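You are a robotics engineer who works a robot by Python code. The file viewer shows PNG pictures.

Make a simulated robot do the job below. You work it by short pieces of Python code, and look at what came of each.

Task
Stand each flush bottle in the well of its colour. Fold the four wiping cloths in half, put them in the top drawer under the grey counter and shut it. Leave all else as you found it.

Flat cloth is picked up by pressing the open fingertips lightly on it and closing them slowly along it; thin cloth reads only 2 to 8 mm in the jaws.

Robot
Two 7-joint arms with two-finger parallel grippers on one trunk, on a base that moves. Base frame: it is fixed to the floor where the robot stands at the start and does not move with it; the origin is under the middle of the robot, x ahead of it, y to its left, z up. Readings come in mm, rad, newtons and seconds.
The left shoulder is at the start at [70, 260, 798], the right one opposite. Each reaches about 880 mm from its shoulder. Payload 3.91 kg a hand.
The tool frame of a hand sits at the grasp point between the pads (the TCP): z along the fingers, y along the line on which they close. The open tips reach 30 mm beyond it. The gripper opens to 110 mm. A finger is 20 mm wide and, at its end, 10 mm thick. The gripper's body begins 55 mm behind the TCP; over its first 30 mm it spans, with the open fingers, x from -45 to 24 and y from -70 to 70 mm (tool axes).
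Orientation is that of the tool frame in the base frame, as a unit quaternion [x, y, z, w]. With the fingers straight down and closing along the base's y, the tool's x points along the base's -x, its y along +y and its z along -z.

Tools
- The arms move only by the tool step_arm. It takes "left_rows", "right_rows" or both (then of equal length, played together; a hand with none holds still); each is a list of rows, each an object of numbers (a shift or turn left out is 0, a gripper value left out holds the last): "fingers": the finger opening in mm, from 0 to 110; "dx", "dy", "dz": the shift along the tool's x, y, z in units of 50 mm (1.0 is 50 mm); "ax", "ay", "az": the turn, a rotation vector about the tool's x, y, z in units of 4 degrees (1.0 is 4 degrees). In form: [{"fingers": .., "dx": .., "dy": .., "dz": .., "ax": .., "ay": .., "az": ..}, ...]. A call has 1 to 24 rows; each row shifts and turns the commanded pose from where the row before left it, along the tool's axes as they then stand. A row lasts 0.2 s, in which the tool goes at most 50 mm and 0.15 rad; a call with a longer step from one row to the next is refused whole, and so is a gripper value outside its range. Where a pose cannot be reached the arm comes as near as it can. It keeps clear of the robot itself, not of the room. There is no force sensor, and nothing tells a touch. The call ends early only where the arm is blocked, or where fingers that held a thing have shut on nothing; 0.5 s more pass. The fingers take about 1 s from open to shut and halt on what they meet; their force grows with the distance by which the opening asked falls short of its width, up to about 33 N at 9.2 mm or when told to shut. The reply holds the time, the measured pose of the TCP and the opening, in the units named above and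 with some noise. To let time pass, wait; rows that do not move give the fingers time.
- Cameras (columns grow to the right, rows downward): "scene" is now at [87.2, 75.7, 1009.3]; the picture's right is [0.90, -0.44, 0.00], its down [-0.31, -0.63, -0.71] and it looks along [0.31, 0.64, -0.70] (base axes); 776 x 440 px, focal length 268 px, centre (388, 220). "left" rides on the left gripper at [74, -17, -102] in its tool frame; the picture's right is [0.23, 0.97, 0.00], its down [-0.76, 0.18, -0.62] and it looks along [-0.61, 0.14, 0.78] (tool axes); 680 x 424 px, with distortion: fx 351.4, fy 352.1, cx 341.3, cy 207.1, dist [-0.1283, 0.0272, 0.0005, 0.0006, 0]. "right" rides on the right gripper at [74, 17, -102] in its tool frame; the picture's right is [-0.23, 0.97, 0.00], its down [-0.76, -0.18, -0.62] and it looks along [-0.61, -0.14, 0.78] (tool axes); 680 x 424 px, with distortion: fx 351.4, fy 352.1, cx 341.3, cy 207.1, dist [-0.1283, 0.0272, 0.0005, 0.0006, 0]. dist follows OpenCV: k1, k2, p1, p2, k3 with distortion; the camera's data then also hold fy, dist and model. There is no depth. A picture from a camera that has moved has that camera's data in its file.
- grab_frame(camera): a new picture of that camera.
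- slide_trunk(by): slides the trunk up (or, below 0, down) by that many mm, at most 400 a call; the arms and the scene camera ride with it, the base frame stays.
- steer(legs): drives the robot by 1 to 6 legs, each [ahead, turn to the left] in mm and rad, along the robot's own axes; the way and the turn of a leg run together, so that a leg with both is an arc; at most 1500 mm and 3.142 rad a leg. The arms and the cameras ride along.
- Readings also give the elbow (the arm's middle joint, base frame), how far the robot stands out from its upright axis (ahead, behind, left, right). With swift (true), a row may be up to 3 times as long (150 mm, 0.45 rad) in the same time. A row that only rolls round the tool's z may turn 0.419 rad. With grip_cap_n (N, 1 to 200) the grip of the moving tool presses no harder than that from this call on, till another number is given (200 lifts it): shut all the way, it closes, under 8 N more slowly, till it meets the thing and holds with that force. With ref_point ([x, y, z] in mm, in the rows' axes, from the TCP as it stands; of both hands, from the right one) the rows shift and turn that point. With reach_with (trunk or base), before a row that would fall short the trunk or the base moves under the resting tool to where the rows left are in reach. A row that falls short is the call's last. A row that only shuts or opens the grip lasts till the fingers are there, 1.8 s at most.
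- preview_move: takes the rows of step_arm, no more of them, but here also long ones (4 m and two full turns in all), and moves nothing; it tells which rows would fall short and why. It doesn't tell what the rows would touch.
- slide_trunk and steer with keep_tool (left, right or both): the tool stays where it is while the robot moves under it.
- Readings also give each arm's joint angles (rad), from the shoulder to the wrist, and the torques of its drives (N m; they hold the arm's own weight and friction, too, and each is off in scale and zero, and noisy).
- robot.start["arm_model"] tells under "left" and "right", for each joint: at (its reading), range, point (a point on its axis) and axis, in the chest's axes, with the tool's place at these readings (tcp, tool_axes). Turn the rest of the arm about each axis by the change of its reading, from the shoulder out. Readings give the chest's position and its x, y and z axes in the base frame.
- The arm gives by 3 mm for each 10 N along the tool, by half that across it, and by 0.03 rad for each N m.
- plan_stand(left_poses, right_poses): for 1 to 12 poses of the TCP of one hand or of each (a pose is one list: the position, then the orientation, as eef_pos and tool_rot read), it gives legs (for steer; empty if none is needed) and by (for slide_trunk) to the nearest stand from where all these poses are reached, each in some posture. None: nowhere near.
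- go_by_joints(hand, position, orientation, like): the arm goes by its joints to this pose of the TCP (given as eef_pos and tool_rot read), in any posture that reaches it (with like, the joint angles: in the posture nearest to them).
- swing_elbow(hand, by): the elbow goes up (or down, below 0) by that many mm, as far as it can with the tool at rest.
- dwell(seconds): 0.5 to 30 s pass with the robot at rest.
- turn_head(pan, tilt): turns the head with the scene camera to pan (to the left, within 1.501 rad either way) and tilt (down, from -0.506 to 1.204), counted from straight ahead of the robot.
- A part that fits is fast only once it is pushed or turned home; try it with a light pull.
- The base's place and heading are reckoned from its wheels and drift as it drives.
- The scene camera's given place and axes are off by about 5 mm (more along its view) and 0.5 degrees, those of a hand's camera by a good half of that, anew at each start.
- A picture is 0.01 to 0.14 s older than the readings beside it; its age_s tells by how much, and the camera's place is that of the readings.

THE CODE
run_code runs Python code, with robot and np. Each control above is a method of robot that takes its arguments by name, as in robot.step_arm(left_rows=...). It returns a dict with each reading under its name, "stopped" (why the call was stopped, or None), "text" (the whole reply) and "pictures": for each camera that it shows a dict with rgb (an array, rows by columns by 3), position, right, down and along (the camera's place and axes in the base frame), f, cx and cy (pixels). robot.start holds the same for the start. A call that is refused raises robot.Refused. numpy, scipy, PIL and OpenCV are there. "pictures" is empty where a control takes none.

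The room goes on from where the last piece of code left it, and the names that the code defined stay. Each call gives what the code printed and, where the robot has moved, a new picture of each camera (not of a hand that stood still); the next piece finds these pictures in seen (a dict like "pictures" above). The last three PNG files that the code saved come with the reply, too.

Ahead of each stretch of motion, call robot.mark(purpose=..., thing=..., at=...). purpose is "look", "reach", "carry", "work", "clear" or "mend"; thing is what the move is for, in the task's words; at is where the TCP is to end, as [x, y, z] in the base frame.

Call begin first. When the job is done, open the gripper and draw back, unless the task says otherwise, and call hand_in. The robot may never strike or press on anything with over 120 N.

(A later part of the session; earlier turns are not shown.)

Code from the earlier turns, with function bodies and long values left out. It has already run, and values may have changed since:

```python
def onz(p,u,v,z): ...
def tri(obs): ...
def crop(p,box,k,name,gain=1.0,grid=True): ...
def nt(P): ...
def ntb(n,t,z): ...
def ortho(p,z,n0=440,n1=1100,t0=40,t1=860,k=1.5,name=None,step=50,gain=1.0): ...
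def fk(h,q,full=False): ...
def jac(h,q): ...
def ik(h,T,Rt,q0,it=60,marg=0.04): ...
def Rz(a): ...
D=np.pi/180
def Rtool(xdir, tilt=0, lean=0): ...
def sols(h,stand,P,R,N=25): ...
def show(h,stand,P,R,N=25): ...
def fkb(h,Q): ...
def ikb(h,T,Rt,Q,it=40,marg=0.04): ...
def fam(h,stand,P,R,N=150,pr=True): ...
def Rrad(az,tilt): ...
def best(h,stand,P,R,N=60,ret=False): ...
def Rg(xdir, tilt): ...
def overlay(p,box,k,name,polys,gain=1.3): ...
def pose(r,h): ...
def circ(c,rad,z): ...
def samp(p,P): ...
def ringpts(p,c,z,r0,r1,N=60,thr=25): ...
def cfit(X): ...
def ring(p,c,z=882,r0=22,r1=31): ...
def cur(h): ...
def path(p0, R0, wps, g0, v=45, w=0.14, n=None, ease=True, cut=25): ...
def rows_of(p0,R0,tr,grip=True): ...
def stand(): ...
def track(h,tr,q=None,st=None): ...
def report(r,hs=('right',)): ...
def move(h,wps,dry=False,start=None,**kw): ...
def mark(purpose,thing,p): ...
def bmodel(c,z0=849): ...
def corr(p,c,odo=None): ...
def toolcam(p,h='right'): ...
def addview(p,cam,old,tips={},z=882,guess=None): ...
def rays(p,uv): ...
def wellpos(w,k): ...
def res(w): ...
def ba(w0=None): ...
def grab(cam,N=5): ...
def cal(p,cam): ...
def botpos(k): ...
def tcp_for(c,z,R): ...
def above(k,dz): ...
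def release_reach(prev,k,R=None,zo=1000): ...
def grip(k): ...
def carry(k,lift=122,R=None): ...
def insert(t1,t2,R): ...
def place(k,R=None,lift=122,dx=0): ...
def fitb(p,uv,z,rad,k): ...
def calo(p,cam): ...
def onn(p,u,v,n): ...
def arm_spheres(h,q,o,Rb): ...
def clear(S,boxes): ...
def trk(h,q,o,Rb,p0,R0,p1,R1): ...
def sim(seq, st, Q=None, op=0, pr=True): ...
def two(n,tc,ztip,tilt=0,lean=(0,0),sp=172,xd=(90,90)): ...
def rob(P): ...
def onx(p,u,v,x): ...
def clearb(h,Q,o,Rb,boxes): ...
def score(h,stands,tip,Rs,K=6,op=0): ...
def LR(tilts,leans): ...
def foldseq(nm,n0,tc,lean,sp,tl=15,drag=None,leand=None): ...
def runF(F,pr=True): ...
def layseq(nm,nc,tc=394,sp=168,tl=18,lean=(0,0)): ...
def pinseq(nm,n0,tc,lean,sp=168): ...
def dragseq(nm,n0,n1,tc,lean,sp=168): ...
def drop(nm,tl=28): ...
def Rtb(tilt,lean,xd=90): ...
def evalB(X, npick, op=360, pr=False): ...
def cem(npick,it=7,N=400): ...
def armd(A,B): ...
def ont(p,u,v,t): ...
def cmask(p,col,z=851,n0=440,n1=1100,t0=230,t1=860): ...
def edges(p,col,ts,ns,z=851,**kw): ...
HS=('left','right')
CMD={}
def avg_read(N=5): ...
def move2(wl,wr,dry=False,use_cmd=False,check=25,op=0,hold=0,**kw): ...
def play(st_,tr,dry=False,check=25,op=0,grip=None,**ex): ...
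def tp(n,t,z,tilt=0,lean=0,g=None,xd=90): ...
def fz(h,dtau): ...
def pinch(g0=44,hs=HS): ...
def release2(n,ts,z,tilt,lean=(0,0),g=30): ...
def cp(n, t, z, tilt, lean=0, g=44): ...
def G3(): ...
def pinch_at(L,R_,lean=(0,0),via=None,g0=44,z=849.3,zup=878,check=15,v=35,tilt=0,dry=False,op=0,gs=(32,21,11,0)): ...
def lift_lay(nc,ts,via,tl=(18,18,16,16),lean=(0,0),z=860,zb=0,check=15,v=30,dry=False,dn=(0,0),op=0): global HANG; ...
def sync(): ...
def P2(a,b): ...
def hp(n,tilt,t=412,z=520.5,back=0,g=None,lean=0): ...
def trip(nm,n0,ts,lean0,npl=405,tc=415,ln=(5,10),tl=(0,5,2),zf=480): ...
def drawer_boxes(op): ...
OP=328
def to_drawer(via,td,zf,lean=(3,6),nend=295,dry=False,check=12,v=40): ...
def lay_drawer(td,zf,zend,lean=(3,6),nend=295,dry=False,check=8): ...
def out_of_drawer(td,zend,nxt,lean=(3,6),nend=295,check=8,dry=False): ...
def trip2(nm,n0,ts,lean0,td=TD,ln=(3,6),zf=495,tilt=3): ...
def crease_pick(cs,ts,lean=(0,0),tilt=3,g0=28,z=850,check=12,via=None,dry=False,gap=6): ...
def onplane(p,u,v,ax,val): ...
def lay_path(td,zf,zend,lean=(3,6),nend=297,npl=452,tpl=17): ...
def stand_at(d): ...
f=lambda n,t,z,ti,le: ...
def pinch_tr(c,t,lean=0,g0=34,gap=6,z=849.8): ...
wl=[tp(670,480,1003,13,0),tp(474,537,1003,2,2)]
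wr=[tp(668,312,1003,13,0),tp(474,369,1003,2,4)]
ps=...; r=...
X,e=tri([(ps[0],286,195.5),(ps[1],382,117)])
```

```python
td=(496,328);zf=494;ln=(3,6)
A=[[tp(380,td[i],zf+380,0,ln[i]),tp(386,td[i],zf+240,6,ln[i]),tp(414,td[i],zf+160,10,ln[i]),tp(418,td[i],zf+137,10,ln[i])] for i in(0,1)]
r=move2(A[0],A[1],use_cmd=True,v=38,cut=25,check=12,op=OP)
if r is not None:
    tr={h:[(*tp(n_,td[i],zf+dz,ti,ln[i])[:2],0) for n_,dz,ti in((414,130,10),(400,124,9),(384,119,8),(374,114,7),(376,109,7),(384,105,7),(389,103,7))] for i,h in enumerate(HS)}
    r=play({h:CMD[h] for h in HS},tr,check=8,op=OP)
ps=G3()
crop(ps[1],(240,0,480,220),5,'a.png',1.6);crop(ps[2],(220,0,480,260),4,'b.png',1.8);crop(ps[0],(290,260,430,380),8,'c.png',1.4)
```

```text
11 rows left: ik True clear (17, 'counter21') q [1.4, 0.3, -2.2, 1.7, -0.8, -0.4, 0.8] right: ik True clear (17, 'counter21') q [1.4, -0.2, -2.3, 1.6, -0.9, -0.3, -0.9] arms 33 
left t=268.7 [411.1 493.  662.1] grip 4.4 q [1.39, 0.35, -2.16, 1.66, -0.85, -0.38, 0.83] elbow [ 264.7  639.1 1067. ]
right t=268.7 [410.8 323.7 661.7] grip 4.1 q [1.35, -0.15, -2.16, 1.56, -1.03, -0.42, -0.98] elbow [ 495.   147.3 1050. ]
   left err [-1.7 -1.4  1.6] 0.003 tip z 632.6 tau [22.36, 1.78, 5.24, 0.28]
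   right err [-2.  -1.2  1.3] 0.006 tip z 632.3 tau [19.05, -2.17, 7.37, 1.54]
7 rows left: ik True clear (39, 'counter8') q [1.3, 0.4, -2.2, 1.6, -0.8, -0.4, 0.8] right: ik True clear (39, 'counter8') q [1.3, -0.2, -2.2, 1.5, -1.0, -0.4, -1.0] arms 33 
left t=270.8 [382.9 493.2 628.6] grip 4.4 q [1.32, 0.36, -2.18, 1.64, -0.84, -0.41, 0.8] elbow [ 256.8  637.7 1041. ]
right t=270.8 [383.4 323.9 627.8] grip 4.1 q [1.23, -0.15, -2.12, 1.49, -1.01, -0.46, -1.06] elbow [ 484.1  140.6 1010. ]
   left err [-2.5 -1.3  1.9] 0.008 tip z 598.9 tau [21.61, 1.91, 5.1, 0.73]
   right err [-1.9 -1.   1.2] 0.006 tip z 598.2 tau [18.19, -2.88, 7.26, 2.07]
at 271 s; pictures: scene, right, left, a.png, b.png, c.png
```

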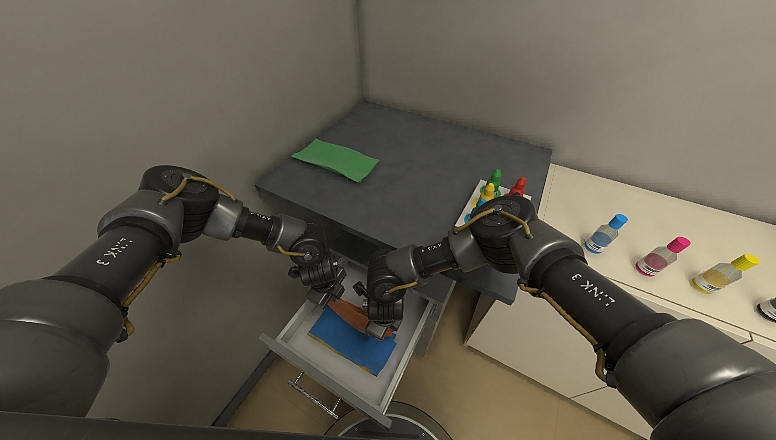

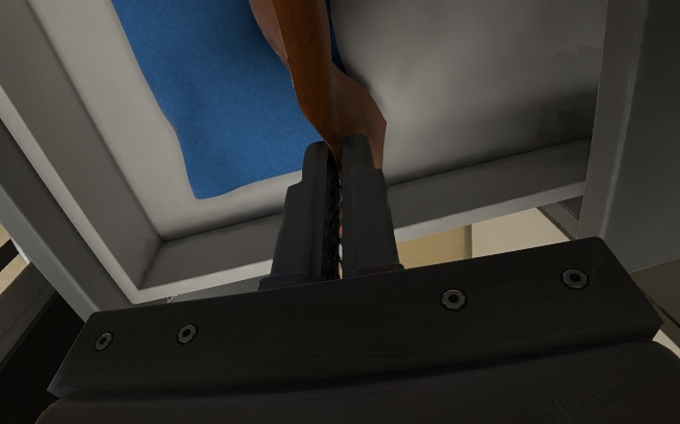

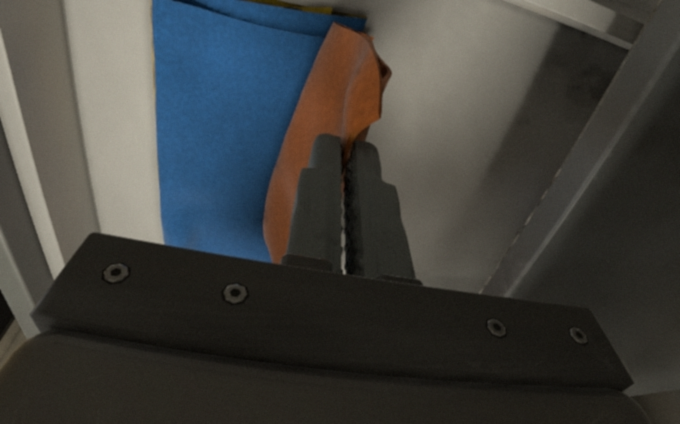

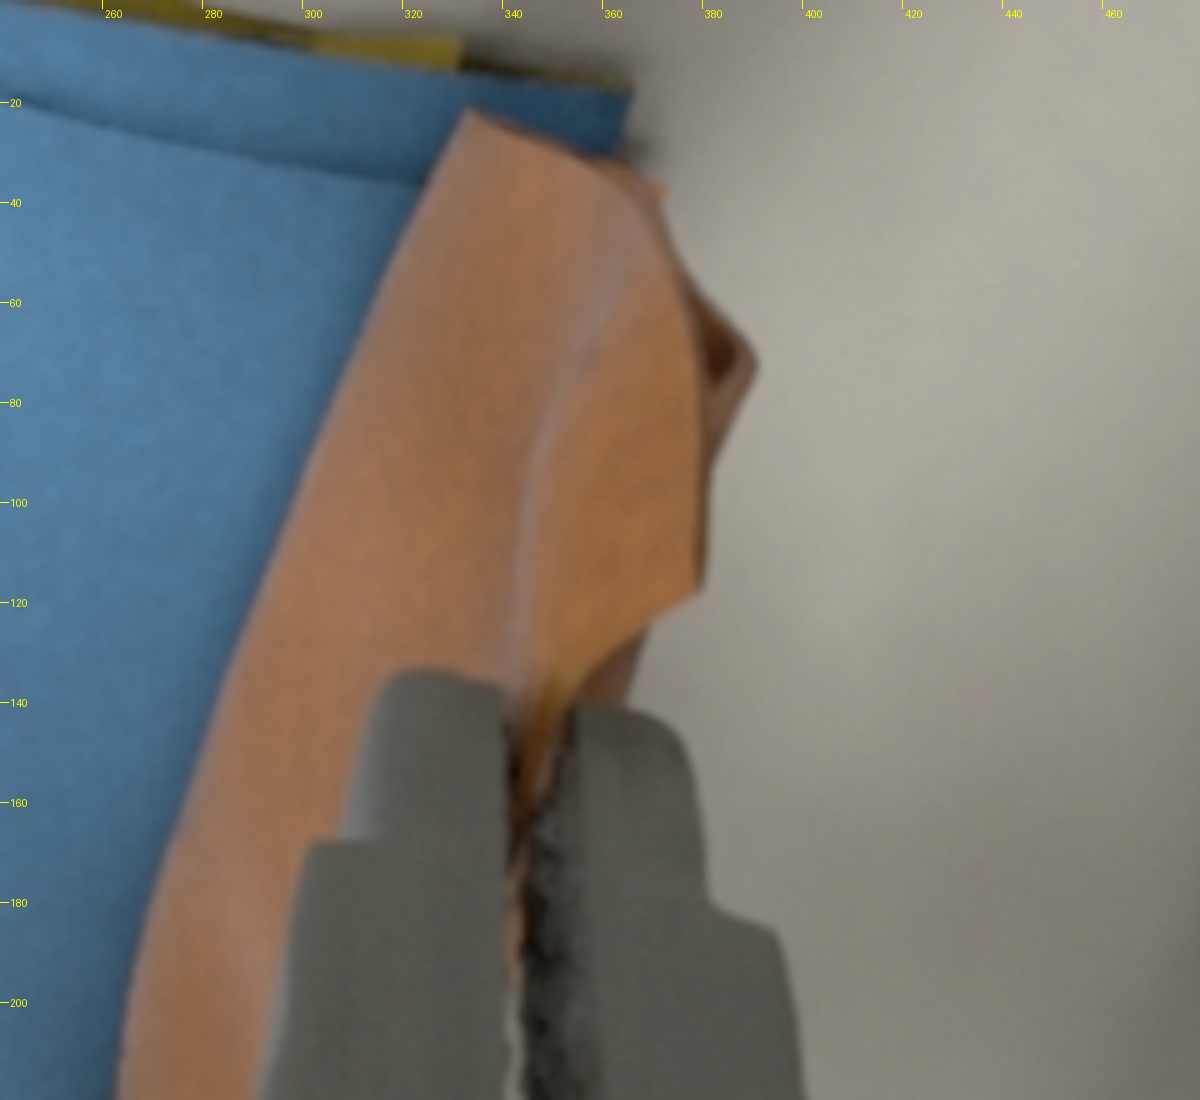

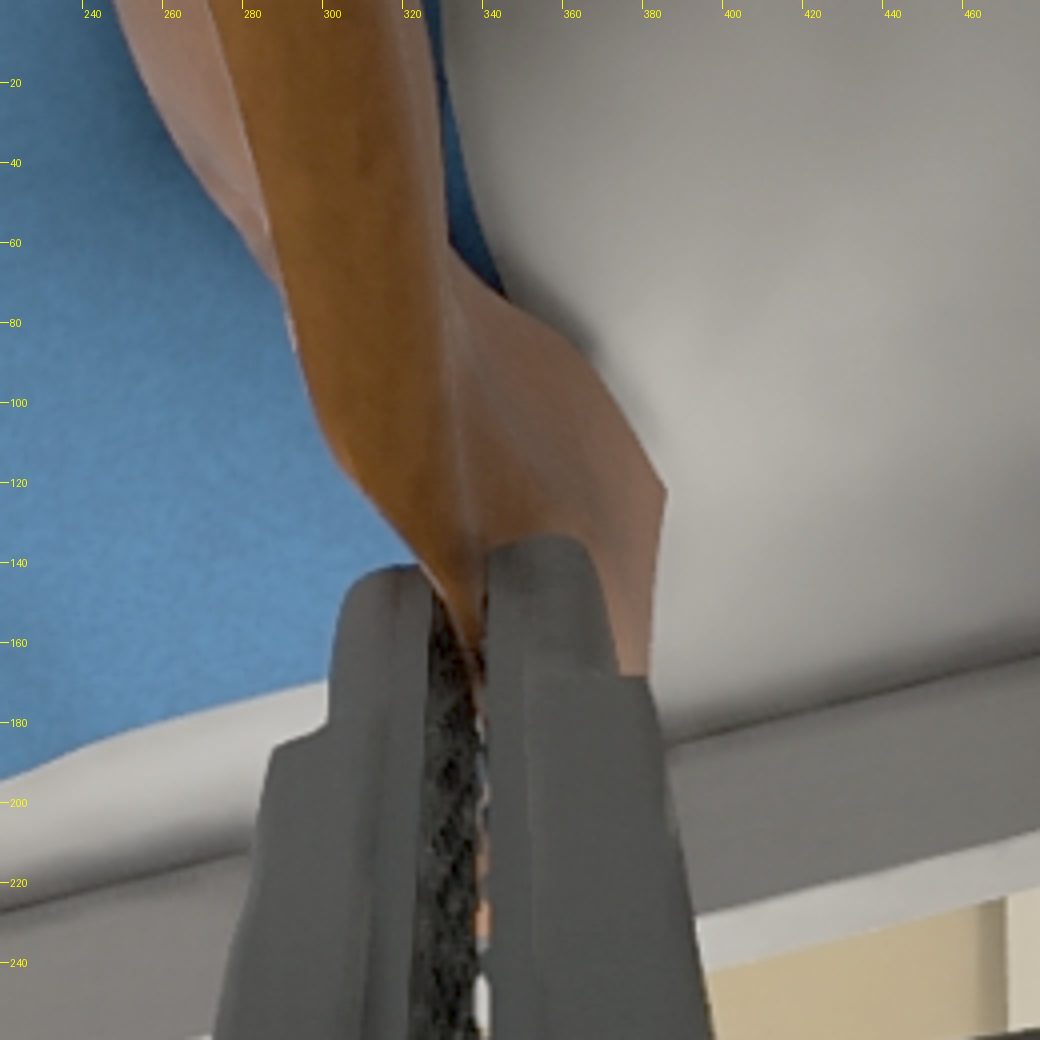

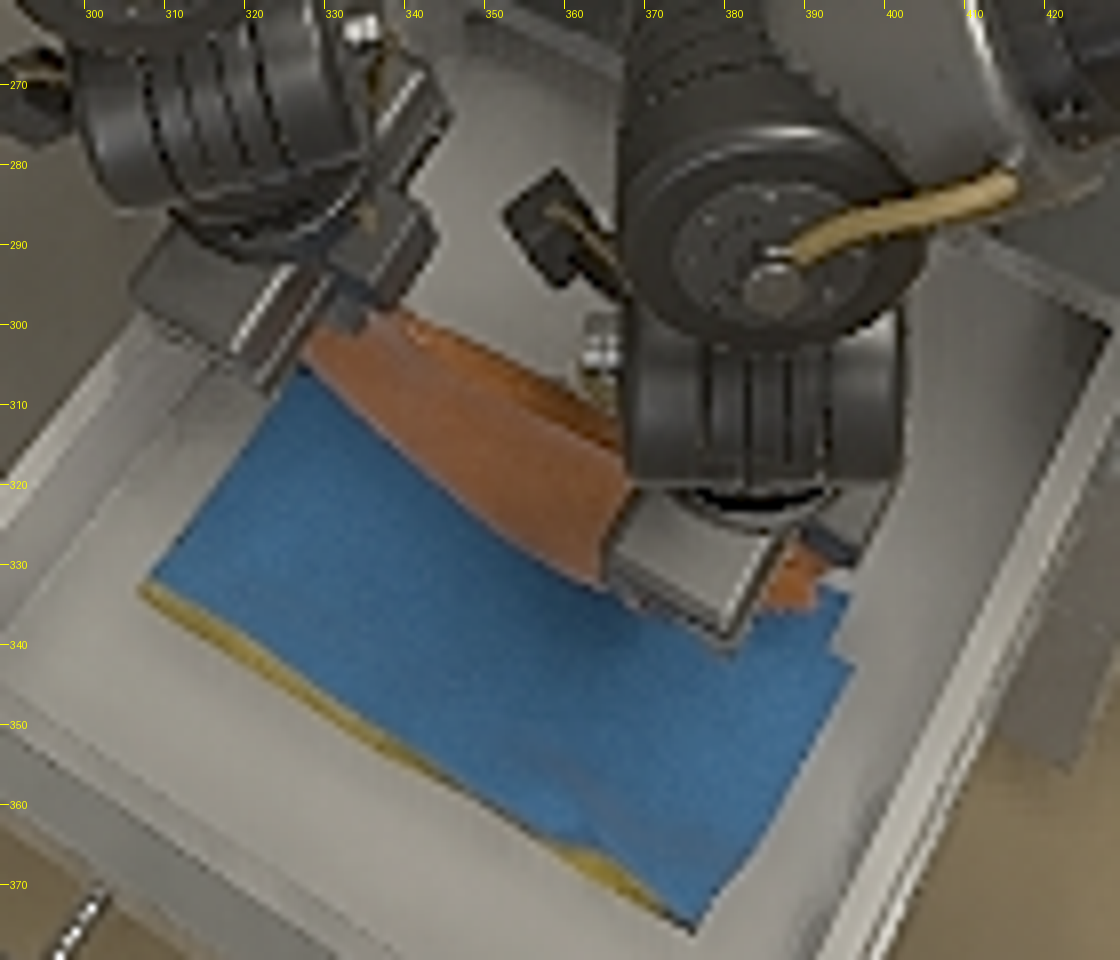

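```python
for nm,p,u,v in[('Lbelly',1,334,21),('Lhem',1,362,31),('Lfar',1,372,37),('Rhem',2,386,121),('Rhem2',2,382,168),('Rhem3',2,362,85),('Rhem4',2,332,62)]:
    print(nm,[np.round(nt(onz(ps[p],u,v,z))).tolist() for z in(492,500,510,520)])
```

```text
Lbelly [[389.0, 537.0, 492.0], [388.0, 538.0, 500.0], [386.0, 539.0, 510.0], [385.0, 540.0, 520.0]]
Lhem [[408.0, 535.0, 492.0], [406.0, 536.0, 500.0], [404.0, 537.0, 510.0], [402.0, 538.0, 520.0]]
Lfar [[416.0, 532.0, 492.0], [414.0, 533.0, 500.0], [411.0, 535.0, 510.0], [408.0, 536.0, 520.0]]
Rhem [[424.0, 299.0, 492.0], [423.0, 302.0, 500.0], [421.0, 306.0, 510.0], [420.0, 310.0, 520.0]]
Rhem2 [[414.0, 263.0, 492.0], [413.0, 267.0, 500.0], [412.0, 272.0, 510.0], [411.0, 277.0, 520.0]]
Rhem3 [[412.0, 329.0, 492.0], [411.0, 331.0, 500.0], [410.0, 333.0, 510.0], [409.0, 336.0, 520.0]]
Rhem4 [[396.0, 349.0, 492.0], [396.0, 350.0, 500.0], [395.0, 352.0, 510.0], [395.0, 353.0, 520.0]]
at 271 s; pictures: none, as the robot has not moved
```

```python
tr={h:[(*tp(n_,td[i],zf+dz,ti,ln[i])[:2],0) for n_,dz,ti in((392,96,7),(391,87,7),(381,76,7),(365,62,7),(348,46,7),(333,31,7),(323,21,7),(319,17,7))] for i,h in enumerate(HS)}
r=play({h:CMD[h] for h in HS},tr,check=8,op=OP)
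ps=G3()
crop(ps[1],(260,10,620,280),3.5,'a.png',1.6);crop(ps[2],(260,0,620,270),3.5,'b.png',1.8);crop(ps[0],(290,280,430,400),8,'c.png',1.4)
```

```text
8 rows left: ik True clear (26, 'dfront10') q [1.1, 0.4, -2.3, 1.6, -0.6, -0.5, 0.7] right: ik True clear (26, 'dfront10') q [1.0, -0.3, -2.2, 1.3, -0.9, -0.5, -1.1] arms 33 
left t=273.0 [313.1 493.5 542.4] grip 4.4 q [1.07, 0.44, -2.14, 1.57, -0.69, -0.57, 0.6] elbow [202.3 645.6 964. ]
right t=273.0 [313.9 324.7 541.7] grip 4.1 q [0.92, -0.2, -2.07, 1.25, -0.97, -0.65, -1.27] elbow [419.7 132.9 916. ]
   left err [-2.2 -1.   1.7] 0.004 tip z 512.7 tau [18.74, 3.01, 3.9, 1.72]
   right err [-1.4 -0.2  1.1] 0.006 tip z 512.1 tau [14.87, -5.9, 6.55, 3.36]
at 273 s; pictures: scene, right, left, a.png, b.png, c.png
```

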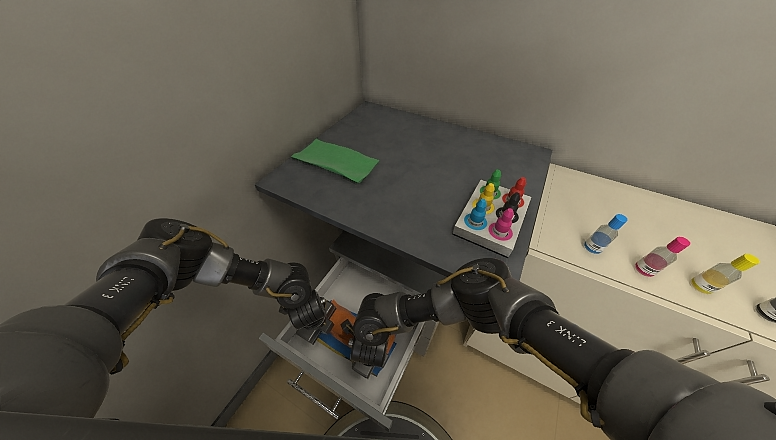

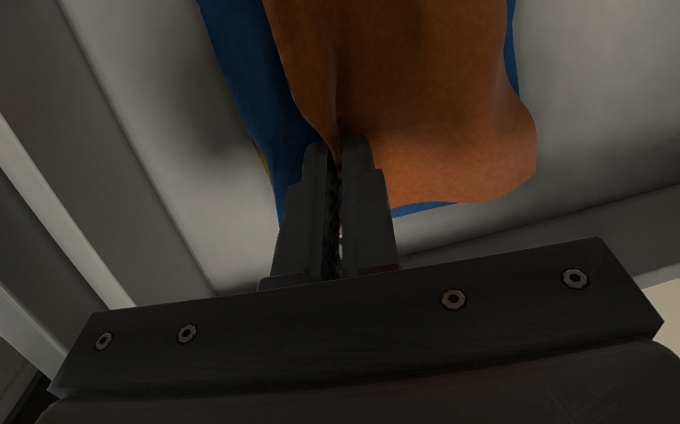

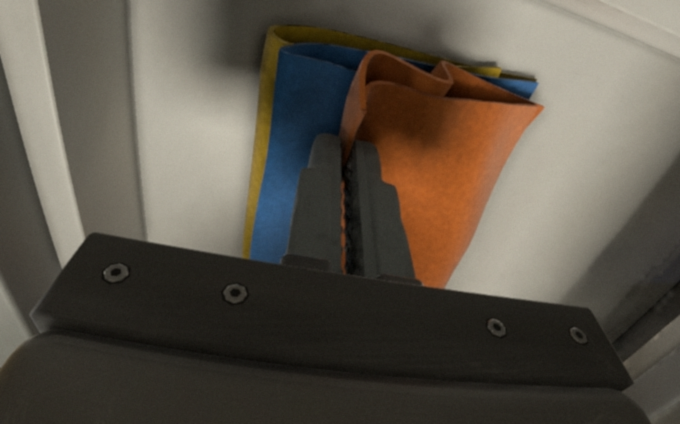

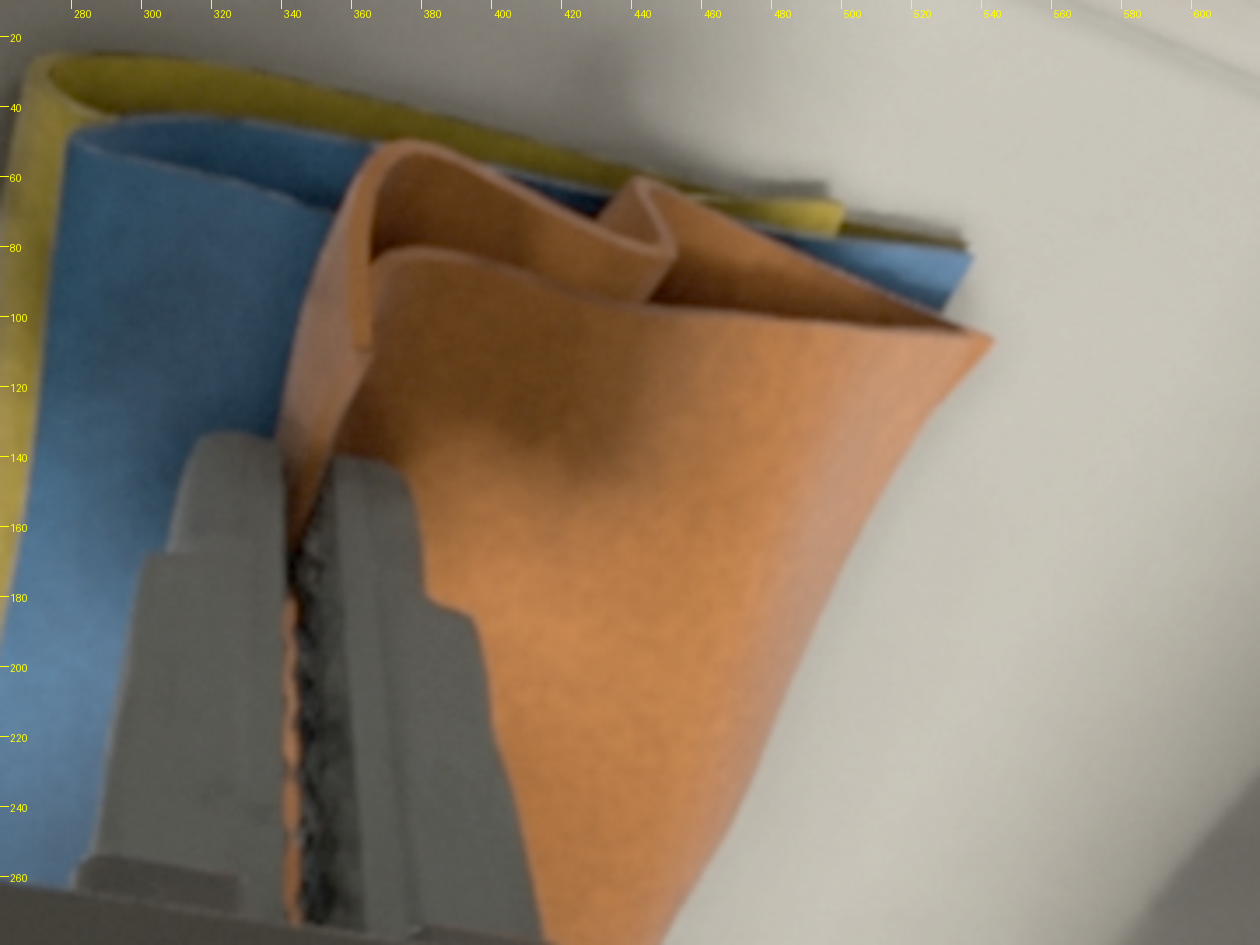

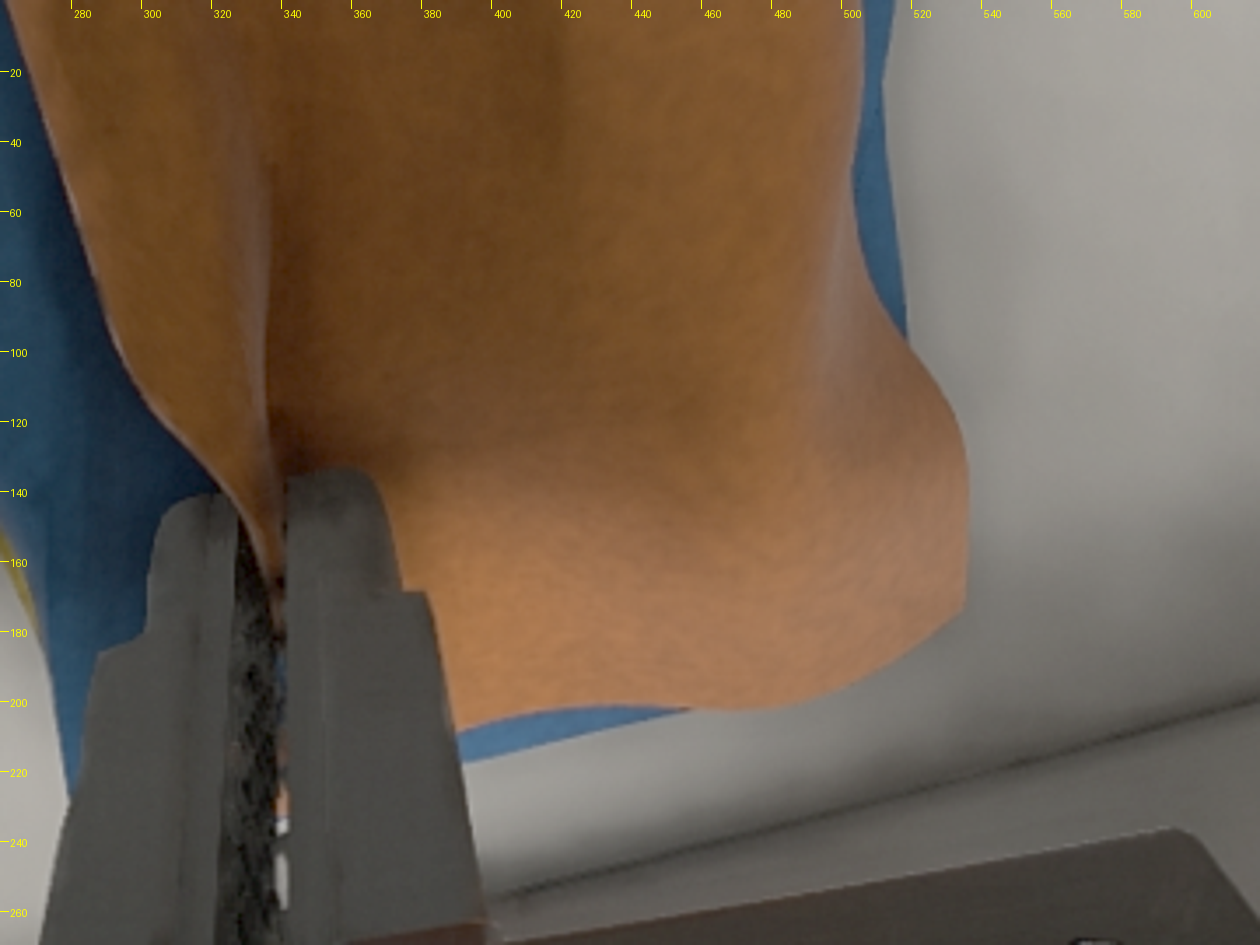

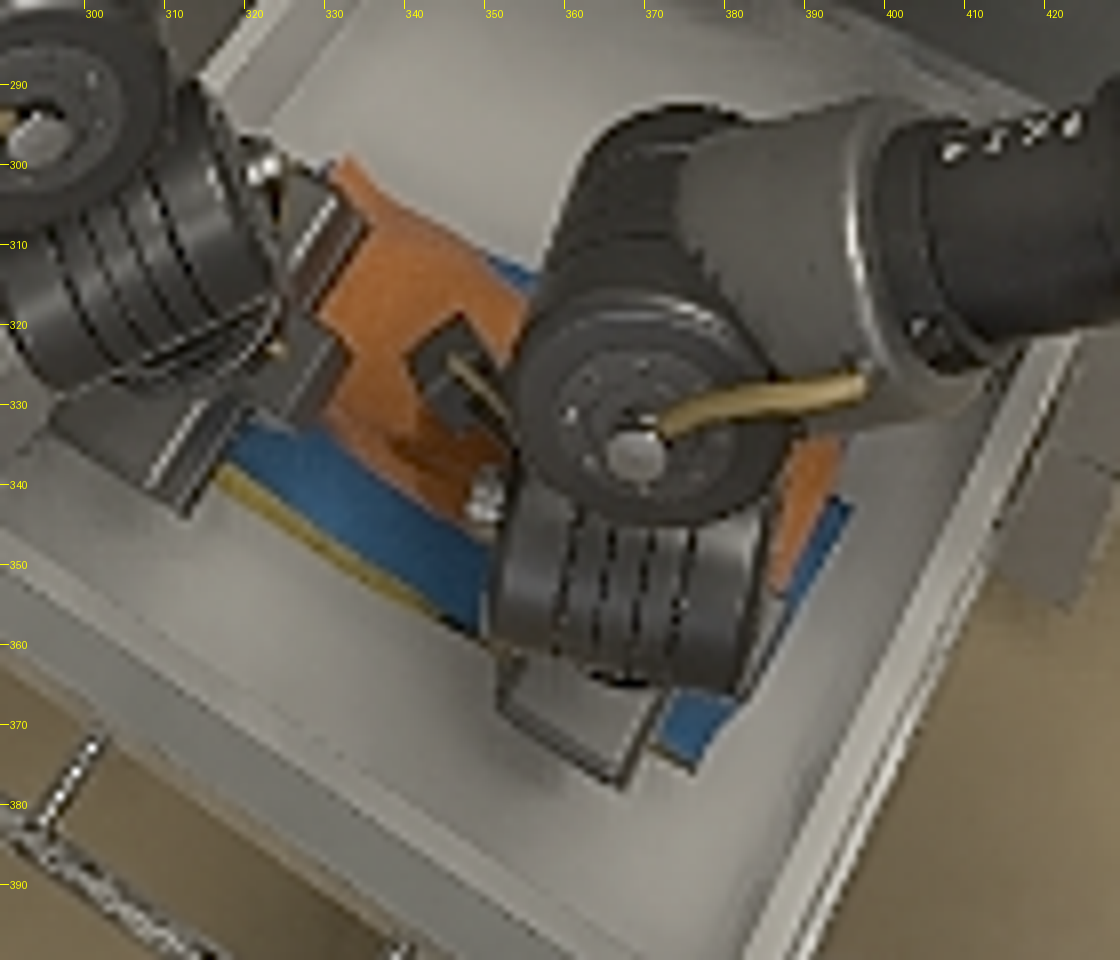

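```python
tr={h:[(*tp(n_,td[i],zf+dz,ti,ln[i])[:2],0) for n_,dz,ti in((313,20,6),(307,21,5),(303,20,5))] for i,h in enumerate(HS)}
r=play({h:CMD[h] for h in HS},tr,check=8,op=OP)
ps=G3()
crop(ps[1],(260,10,620,280),3.5,'a.png',1.6);crop(ps[2],(260,0,620,270),3.5,'b.png',1.8)
```

```text
3 rows left: ik True clear (16, 'dfront10') q [1.1, 0.5, -2.1, 1.6, -0.7, -0.6, 0.6] right: ik True clear (12, 'counter4') q [0.9, -0.2, -2.1, 1.3, -1.0, -0.6, -1.3] arms 33 
left t=274.0 [298.  493.3 545.2] grip 4.4 q [1.07, 0.46, -2.14, 1.61, -0.72, -0.57, 0.62] elbow [197.6 650.5 965. ]
right t=274.0 [298.8 324.  544.7] grip 4.1 q [0.92, -0.2, -2.05, 1.27, -0.98, -0.64, -1.25] elbow [417.5 132.6 914. ]
   left err [-2.4 -1.1  1.4] 0.007 tip z 515.4 tau [17.75, 2.75, 4.05, 1.63]
   right err [-1.6 -0.8  1. ] 0.008 tip z 515.0 tau [14.54, -7.12, 6.78, 3.28]
at 274 s; pictures: scene, right, left, a.png, b.png
```

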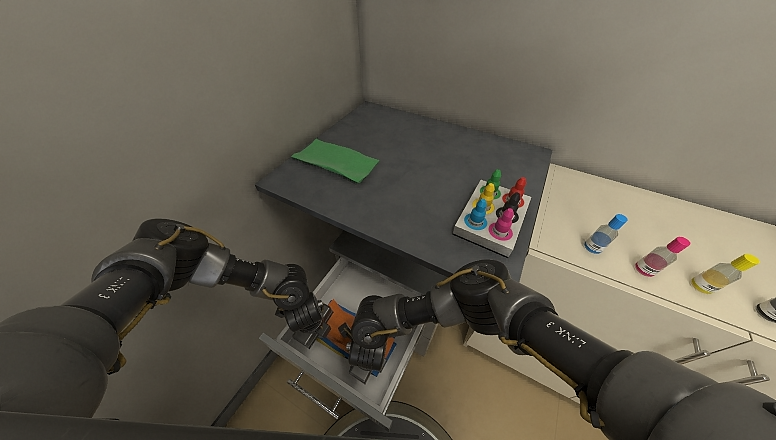

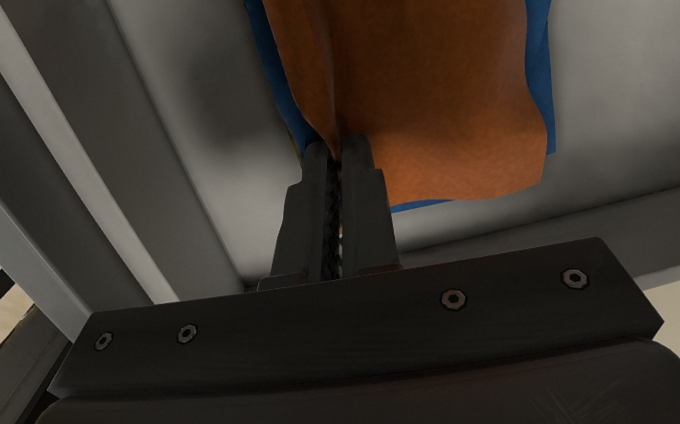

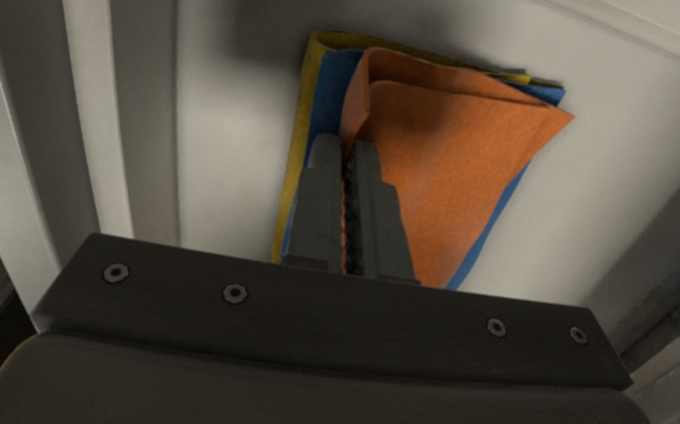

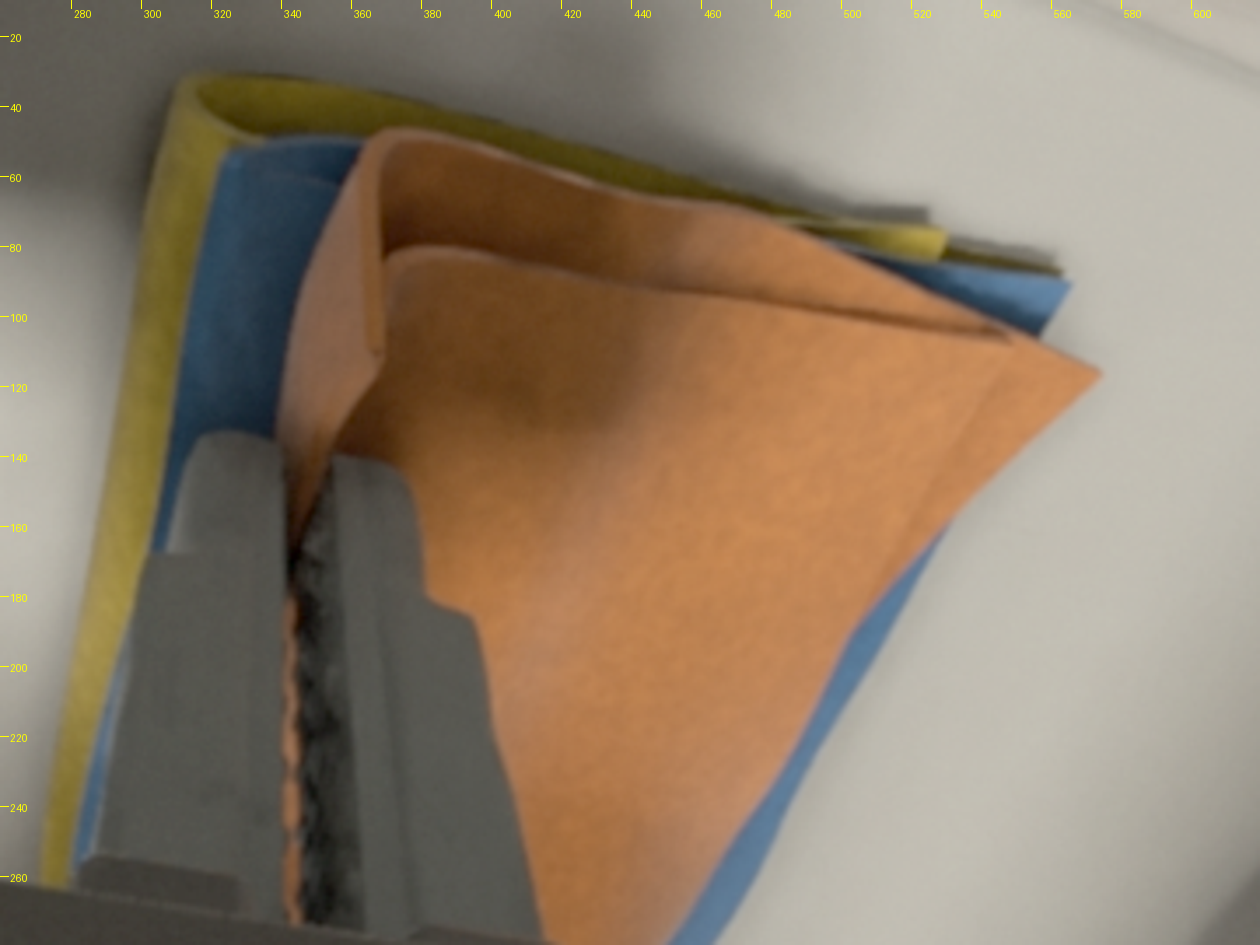

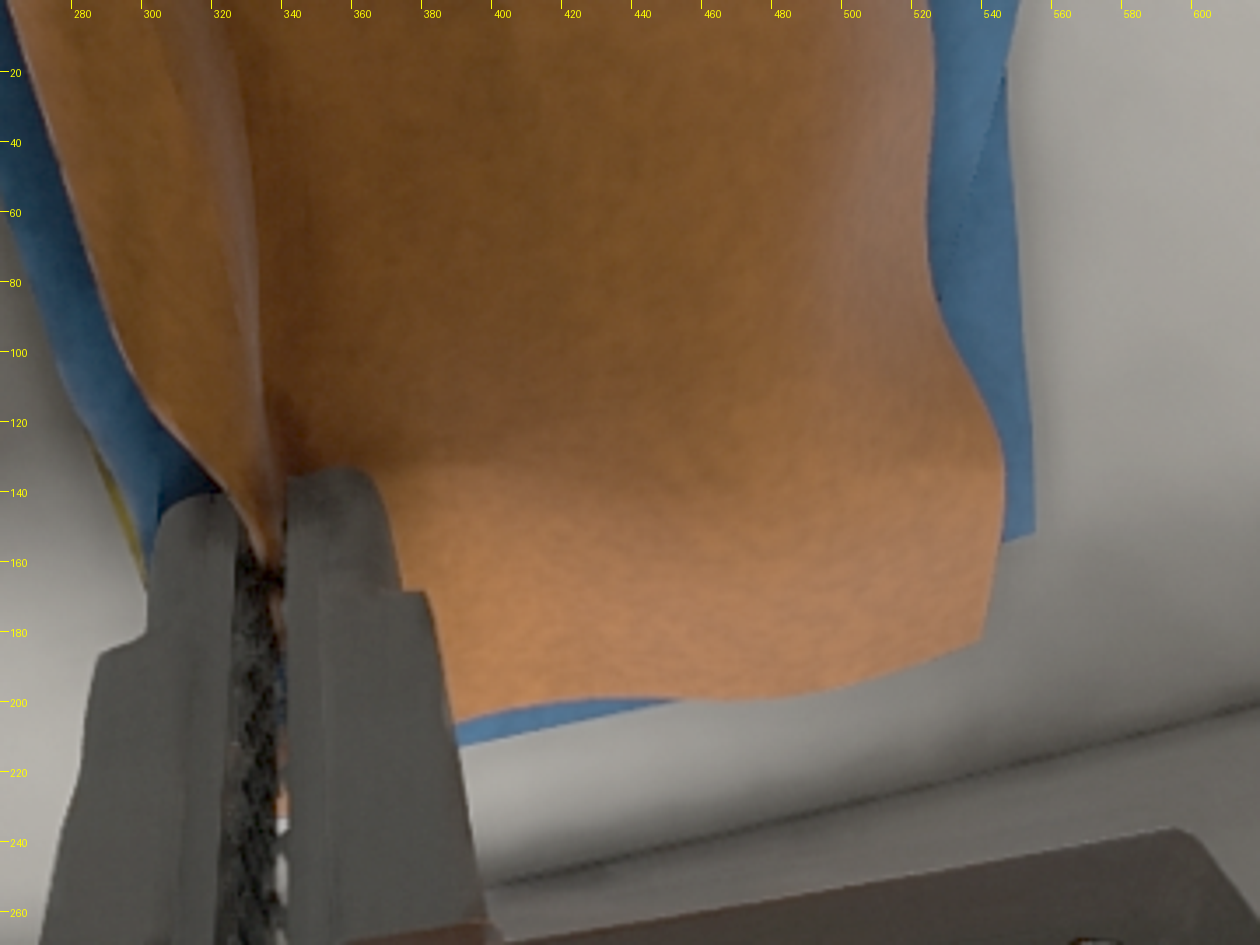

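```python
s=stand();B0=(s[0][0],s[0][1],np.degrees(np.arctan2(s[1][1,0],s[1][0,0])),s[0][2]);print(B0)
def stand_at(d,dz=0): return (B0[0]+d*np.cos(B0[2]*D),B0[1]+d*np.sin(B0[2]*D),B0[2],B0[3]+dz)
print(edges(ps[0],'green',[545,562,580,640,700,735,750,770],[640,680,720],z=855))
Q0=sim([('up',*f(325,td,736,0,(3,6))),('out',*f(380,td,930,0,(3,6))),('hover',*f(530,(660,489),930,5,(20,22)))],stand_at(0),op=OP)
for d in(100,120):
  for ts,le in(((735,564),(25,27)),((742,572),(28,29)),((728,560),(22,24))):
    print(d,ts,le)
    Q1=sim([('hover',*f(530,(660,489),930,5,(20,22))),('over',*f(633,ts,880,5.5,le)),('pinch',*f(647,ts,854,11,le)),('lift',*f(655,(ts[0]-10,ts[1]-10),945,12,le)),('lift',*f(640,(ts[0]-40,ts[1]-40),1000,13,le)),('front',*f(474,(550,379),1000,2,(18,20)))],stand_at(d),Q=Q0,op=OP)
for le in((25,27),(18,20),(12,14)):
    print(le);t2=(508,337)
    sim([('ride',*f(383,t2,1000,2,le)),('d1',*f(380,t2,880,0,le)),('d2',*f(386,t2,740,6,le)),('d3',*f(440,t2,640,14,le)),('lay',*f(300,t2,520,4,le))],stand_at(0),Q=Q1,op=OP)
```

```text
0.1,-1.7,1.8,-1.4,-0.4,-0.8]     17 counter4    | arms 34
out            l ok  [1.9,0.5,-1.8,2.0,-1.4,0.2,1.1]        56 lwall4      | r ok  [1.8,-0.0,-1.5,2.0,-1.4,0.1,-0.7]      68 counter14   | arms 34
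hover          l ok  [1.9,0.3,-2.1,1.2,-1.4,0.1,0.5]        76 lwall4      | r ok  [1.7,-0.1,-1.7,1.2,-1.2,0.0,-1.3]     136 counter10   | arms 11
100 (735, 564) (25, 27)
hover          l ok  [2.0,0.4,-2.0,1.8,-1.4,0.0,0.8]        39 lwall4      | r ok  [1.7,-0.1,-1.6,1.6,-1.3,-0.1,-1.0]    135 counter10   | arms 11
over           l ok  [1.8,0.2,-2.2,1.1,-1.3,-0.0,0.4]       27 lwall26     | r ok  [1.6,-0.1,-1.7,1.1,-1.0,-0.0,-1.4]     78 counter10   | arms 6
pinch          l ok  [1.8,0.3,-2.1,1.2,-1.2,-0.1,0.4]       25 lwall26     | r ok  [1.6,-0.2,-1.7,1.1,-1.0,-0.2,-1.4]     45 counter10   | arms 4
lift           l ok  [1.9,0.3,-2.1,1.2,-1.3,-0.0,0.4]       28 lwall26     | r ok  [1.7,-0.1,-1.7,1.1,-1.1,-0.1,-1.4]     75 counter10   | arms 3
lift           l ok  [2.0,0.3,-2.0,1.3,-1.4,0.0,0.5]        49 lwall26     | r ok  [1.8,-0.0,-1.6,1.3,-1.2,-0.1,-1.2]    162 counter10   | arms 3
front          l ok  [2.2,0.3,-1.9,2.1,-1.4,0.3,1.2]        79 lwall4      | r ok  [1.9,0.1,-1.4,2.1,-1.4,0.1,-0.6]      147 bottles14   | arms 14
100 (742, 572) (28, 29)
hover          l ok  [2.0,0.4,-2.0,1.8,-1.4,0.0,0.8]        39 lwall4      | r ok  [1.7,-0.1,-1.6,1.6,-1.3,-0.1,-1.0]    135 counter10   | arms 11
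over           l ok  [1.8,0.2,-2.2,1.1,-1.3,-0.1,0.4]       28 lwall26     | r ok  [1.6,-0.1,-1.7,1.1,-1.0,-0.1,-1.4]     75 counter10   | arms -0
pinch          l ok  [1.8,0.3,-2.2,1.2,-1.2,-0.1,0.5]       25 lwall26     | r ok  [1.6,-0.2,-1.7,1.1,-0.9,-0.2,-1.4]     42 counter10   | arms -3
lift           l ok  [1.9,0.3,-2.1,1.2,-1.3,-0.1,0.4]       29 lwall26     | r ok  [1.7,-0.1,-1.7,1.1,-1.1,-0.1,-1.4]     72 counter10   | arms -3
lift           l ok  [2.0,0.3,-2.1,1.3,-1.4,-0.0,0.5]       50 lwall26     | r ok  [1.8,-0.0,-1.6,1.3,-1.2,-0.1,-1.2]    159 counter10   | arms -3
front          l ok  [2.2,0.3,-1.9,2.1,-1.4,0.3,1.2]        82 lwall4      | r ok  [1.9,0.1,-1.4,2.1,-1.4,0.1,-0.6]      147 bottles14   | arms 14
100 (728, 560) (22, 24)
hover          l ok  [2.0,0.4,-2.0,1.8,-1.4,0.0,0.8]        39 lwall4      | r ok  [1.7,-0.1,-1.6,1.6,-1.3,-0.1,-1.0]    135 counter10   | arms 11
over           l ok  [1.8,0.3,-2.1,1.1,-1.3,0.0,0.4]        26 lwall26     | r ok  [1.6,-0.2,-1.7,1.0,-1.1,0.0,-1.4]      82 counter10   | arms 6
pinch          l ok  [1.8,0.3,-2.1,1.2,-1.2,-0.1,0.4]       24 lwall26     | r ok  [1.6,-0.2,-1.8,1.0,-1.0,-0.1,-1.4]     49 counter10   | arms 3
lift           l ok  [1.9,0.3,-2.1,1.2,-1.3,0.0,0.4]        27 lwall26     | r ok  [1.8,-0.2,-1.7,1.1,-1.1,-0.0,-1.4]     79 counter10   | arms 3
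lift           l ok  [2.0,0.3,-2.0,1.3,-1.4,0.0,0.5]        49 lwall26     | r ok  [1.9,-0.1,-1.6,1.3,-1.3,-0.0,-1.3]    165 counter10   | arms 3
front          l ok  [2.2,0.3,-1.9,2.1,-1.4,0.3,1.2]        75 lwall4      | r ok  [1.9,0.1,-1.4,2.1,-1.4,0.1,-0.6]      147 bottles14   | arms 14
120 (735, 564) (25, 27)
hover          l ok  [2.0,0.4,-2.0,1.9,-1.4,0.0,0.9]        27 lwall4      | r ok  [1.7,-0.1,-1.6,1.7,-1.3,-0.1,-0.9]    135 counter10   | arms 11
over           l ok  [1.8,0.3,-2.1,1.3,-1.3,-0.0,0.5]       27 lwall26     | r ok  [1.6,-0.1,-1.7,1.2,-1.0,-0.1,-1.4]     78 counter10   | arms 6
pinch          l ok  [1.8,0.3,-2.1,1.3,-1.2,-0.1,0.5]       25 lwall26     | r ok  [1.6,-0.1,-1.7,1.2,-1.0,-0.2,-1.4]     45 counter10   | arms 4
lift           l ok  [1.9,0.3,-2.1,1.3,-1.3,-0.0,0.5]       28 lwall26     | r ok  [1.7,-0.1,-1.6,1.2,-1.1,-0.1,-1.3]     75 counter10   | arms 3
lift           l ok  [2.0,0.3,-2.0,1.4,-1.4,-0.0,0.6]       49 lwall26     | r ok  [1.8,-0.0,-1.6,1.4,-1.2,-0.1,-1.2]    162 counter10   | arms 3
front          l ok  [2.2,0.3,-1.9,2.2,-1.4,0.3,1.3]        64 lwall4      | r ok  [1.9,0.1,-1.4,2.2,-1.4,0.1,-0.5]      147 bottles14   | arms 14
120 (742, 572) (28, 29)
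hover          l ok  [2.0,0.4,-2.0,1.9,-1.4,0.0,0.9]        27 lwall4      | r ok  [1.7,-0.1,-1.6,1.7,-1.3,-0.1,-0.9]    135 counter10   | arms 11
over           l ok  [1.8,0.3,-2.2,1.3,-1.3,-0.1,0.5]       28 lwall26     | r ok  [1.6,-0.1,-1.7,1.2,-1.0,-0.1,-1.4]     75 counter10   | arms -0
pinch          l ok  [1.8,0.3,-2.2,1.3,-1.2,-0.2,0.5]       25 lwall26     | r ok  [1.6,-0.1,-1.7,1.2,-1.0,-0.2,-1.4]     42 counter10   | arms -3
lift           l ok  [1.9,0.3,-2.1,1.3,-1.3,-0.1,0.5]       29 lwall26     | r ok  [1.7,-0.1,-1.6,1.2,-1.1,-0.2,-1.3]     72 counter10   | arms -3
lift           l ok  [2.0,0.3,-2.1,1.5,-1.4,-0.0,0.6]       50 lwall26     | r ok  [1.8,-0.0,-1.6,1.4,-1.2,-0.1,-1.2]    159 counter10   | arms -3
front          l ok  [2.2,0.3,-1.9,2.2,-1.4,0.3,1.3]        69 lwall4      | r ok  [1.9,0.1,-1.4,2.2,-1.4,0.1,-0.5]      147 bottles14   | arms 14
120 (728, 560) (22, 24)
hover          l ok  [2.0,0.4,-2.0,1.9,-1.4,0.0,0.9]        27 lwall4      | r ok  [1.7,-0.1,-1.6,1.7,-1.3,-0.1,-0.9]    135 counter10   | arms 11
over           l ok  [1.8,0.3,-2.1,1.3,-1.3,-0.0,0.5]       26 lwall26     | r ok  [1.6,-0.2,-1.7,1.1,-1.1,-0.1,-1.4]     82 counter10   | arms 6
pinch          l ok  [1.8,0.3,-2.1,1.3,-1.2,-0.1,0.5]       24 lwall26     | r ok  [1.6,-0.2,-1.7,1.1,-1.0,-0.2,-1.4]     49 counter10   | arms 3
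lift           l ok  [1.9,0.3,-2.1,1.3,-1.3,-0.0,0.5]       27 lwall26     | r ok  [1.8,-0.1,-1.7,1.2,-1.2,-0.1,-1.3]     79 counter10   | arms 3
lift           l ok  [2.0,0.3,-2.0,1.4,-1.4,0.0,0.6]        49 lwall26     | r ok  [1.8,-0.1,-1.6,1.4,-1.3,-0.1,-1.2]    165 counter10   | arms 3
front          l ok  [2.2,0.3,-1.9,2.2,-1.4,0.3,1.3]        60 lwall4      | r ok  [1.9,0.1,-1.4,2.2,-1.4,0.1,-0.5]      147 bottles14   | arms 14
(25, 27)
ride           l ok  [2.2,0.2,-2.0,2.1,-1.4,0.3,1.3]       172 lwall4      | r ok  [1.8,0.1,-1.3,2.2,-1.4,-0.1,-0.6]     173 bottles14   | arms 8
d1             l ok  [2.0,0.1,-2.1,2.1,-1.4,0.1,1.4]        90 counter14   | r ok  [1.5,0.2,-1.5,2.2,-1.3,-0.4,-0.7]      87 counter14   | arms 10
d2             l ok  [1.7,0.1,-2.3,1.9,-1.3,-0.3,1.4]       24 counter14   | r ok  [1.2,0.1,-1.7,2.0,-1.2,-0.8,-1.0]      24 counter14   | arms 6
d3             l ok  [1.4,0.0,-2.4,1.6,-1.1,-0.5,1.2]       15 counter20   | r ok  [1.1,0.2,-1.8,1.7,-0.8,-0.9,-1.5]      -7 counter7    | arms 2
lay            l ok  [1.2,0.1,-2.5,1.5,-1.0,-0.6,1.2]       11 dfront10    | r ok  [0.8,0.1,-2.0,1.5,-0.3,-0.8,-1.8]     -15 counter4    | arms 7
(18, 20)
ride           l ok  [2.2,0.3,-1.9,2.1,-1.4,0.3,1.2]       137 lwall4      | r ok  [1.8,0.1,-1.4,2.1,-1.4,0.1,-0.6]      181 bottles14   | arms 14
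d1             l ok  [1.9,0.2,-2.1,2.1,-1.4,0.1,1.3]        99 counter14   | r ok  [1.6,0.1,-1.5,2.1,-1.4,-0.2,-0.7]      96 counter14   | arms 15
d2             l ok  [1.6,0.2,-2.2,1.9,-1.2,-0.3,1.3]       24 counter14   | r ok  [1.3,0.1,-1.8,1.9,-1.3,-0.6,-0.9]      24 counter14   | arms 12
d3             l ok  [1.4,0.2,-2.3,1.6,-1.0,-0.5,1.0]       14 counter20   | r ok  [1.2,0.1,-1.9,1.7,-1.0,-0.8,-1.3]      14 counter20   | arms 10
lay            l ok  [1.2,0.2,-2.4,1.6,-0.9,-0.6,1.0]       11 dfront10    | r ok  [0.9,-0.0,-2.1,1.5,-0.6,-0.8,-1.5]    -18 counter4    | arms 13
(12, 14)
ride           l ok  [2.2,0.4,-1.9,2.1,-1.4,0.3,1.2]       113 lwall4      | r ok  [1.9,0.0,-1.4,2.0,-1.4,0.2,-0.7]      187 bottles14   | arms 21
d1             l ok  [1.9,0.3,-2.0,2.0,-1.3,0.1,1.2]       105 counter14   | r ok  [1.7,0.0,-1.6,2.0,-1.4,-0.1,-0.7]     103 counter14   | arms 22
d2             l ok  [1.6,0.3,-2.2,1.9,-1.2,-0.3,1.2]       25 counter14   | r ok  [1.4,-0.0,-1.8,1.9,-1.3,-0.5,-0.8]     24 counter14   | arms 20
d3             l ok  [1.4,0.3,-2.2,1.6,-0.9,-0.5,0.9]       14 counter20   | r ok  [1.2,-0.0,-2.0,1.6,-1.1,-0.7,-1.1]     14 counter20   | arms 18
lay            l ok  [1.2,0.3,-2.3,1.6,-0.8,-0.6,0.9]       14 dfront10    | r ok  [0.9,-0.1,-2.1,1.4,-0.8,-0.7,-1.3]      3 counter4    | arms 20
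at 274 s; pictures: none, as the robot has not moved
```

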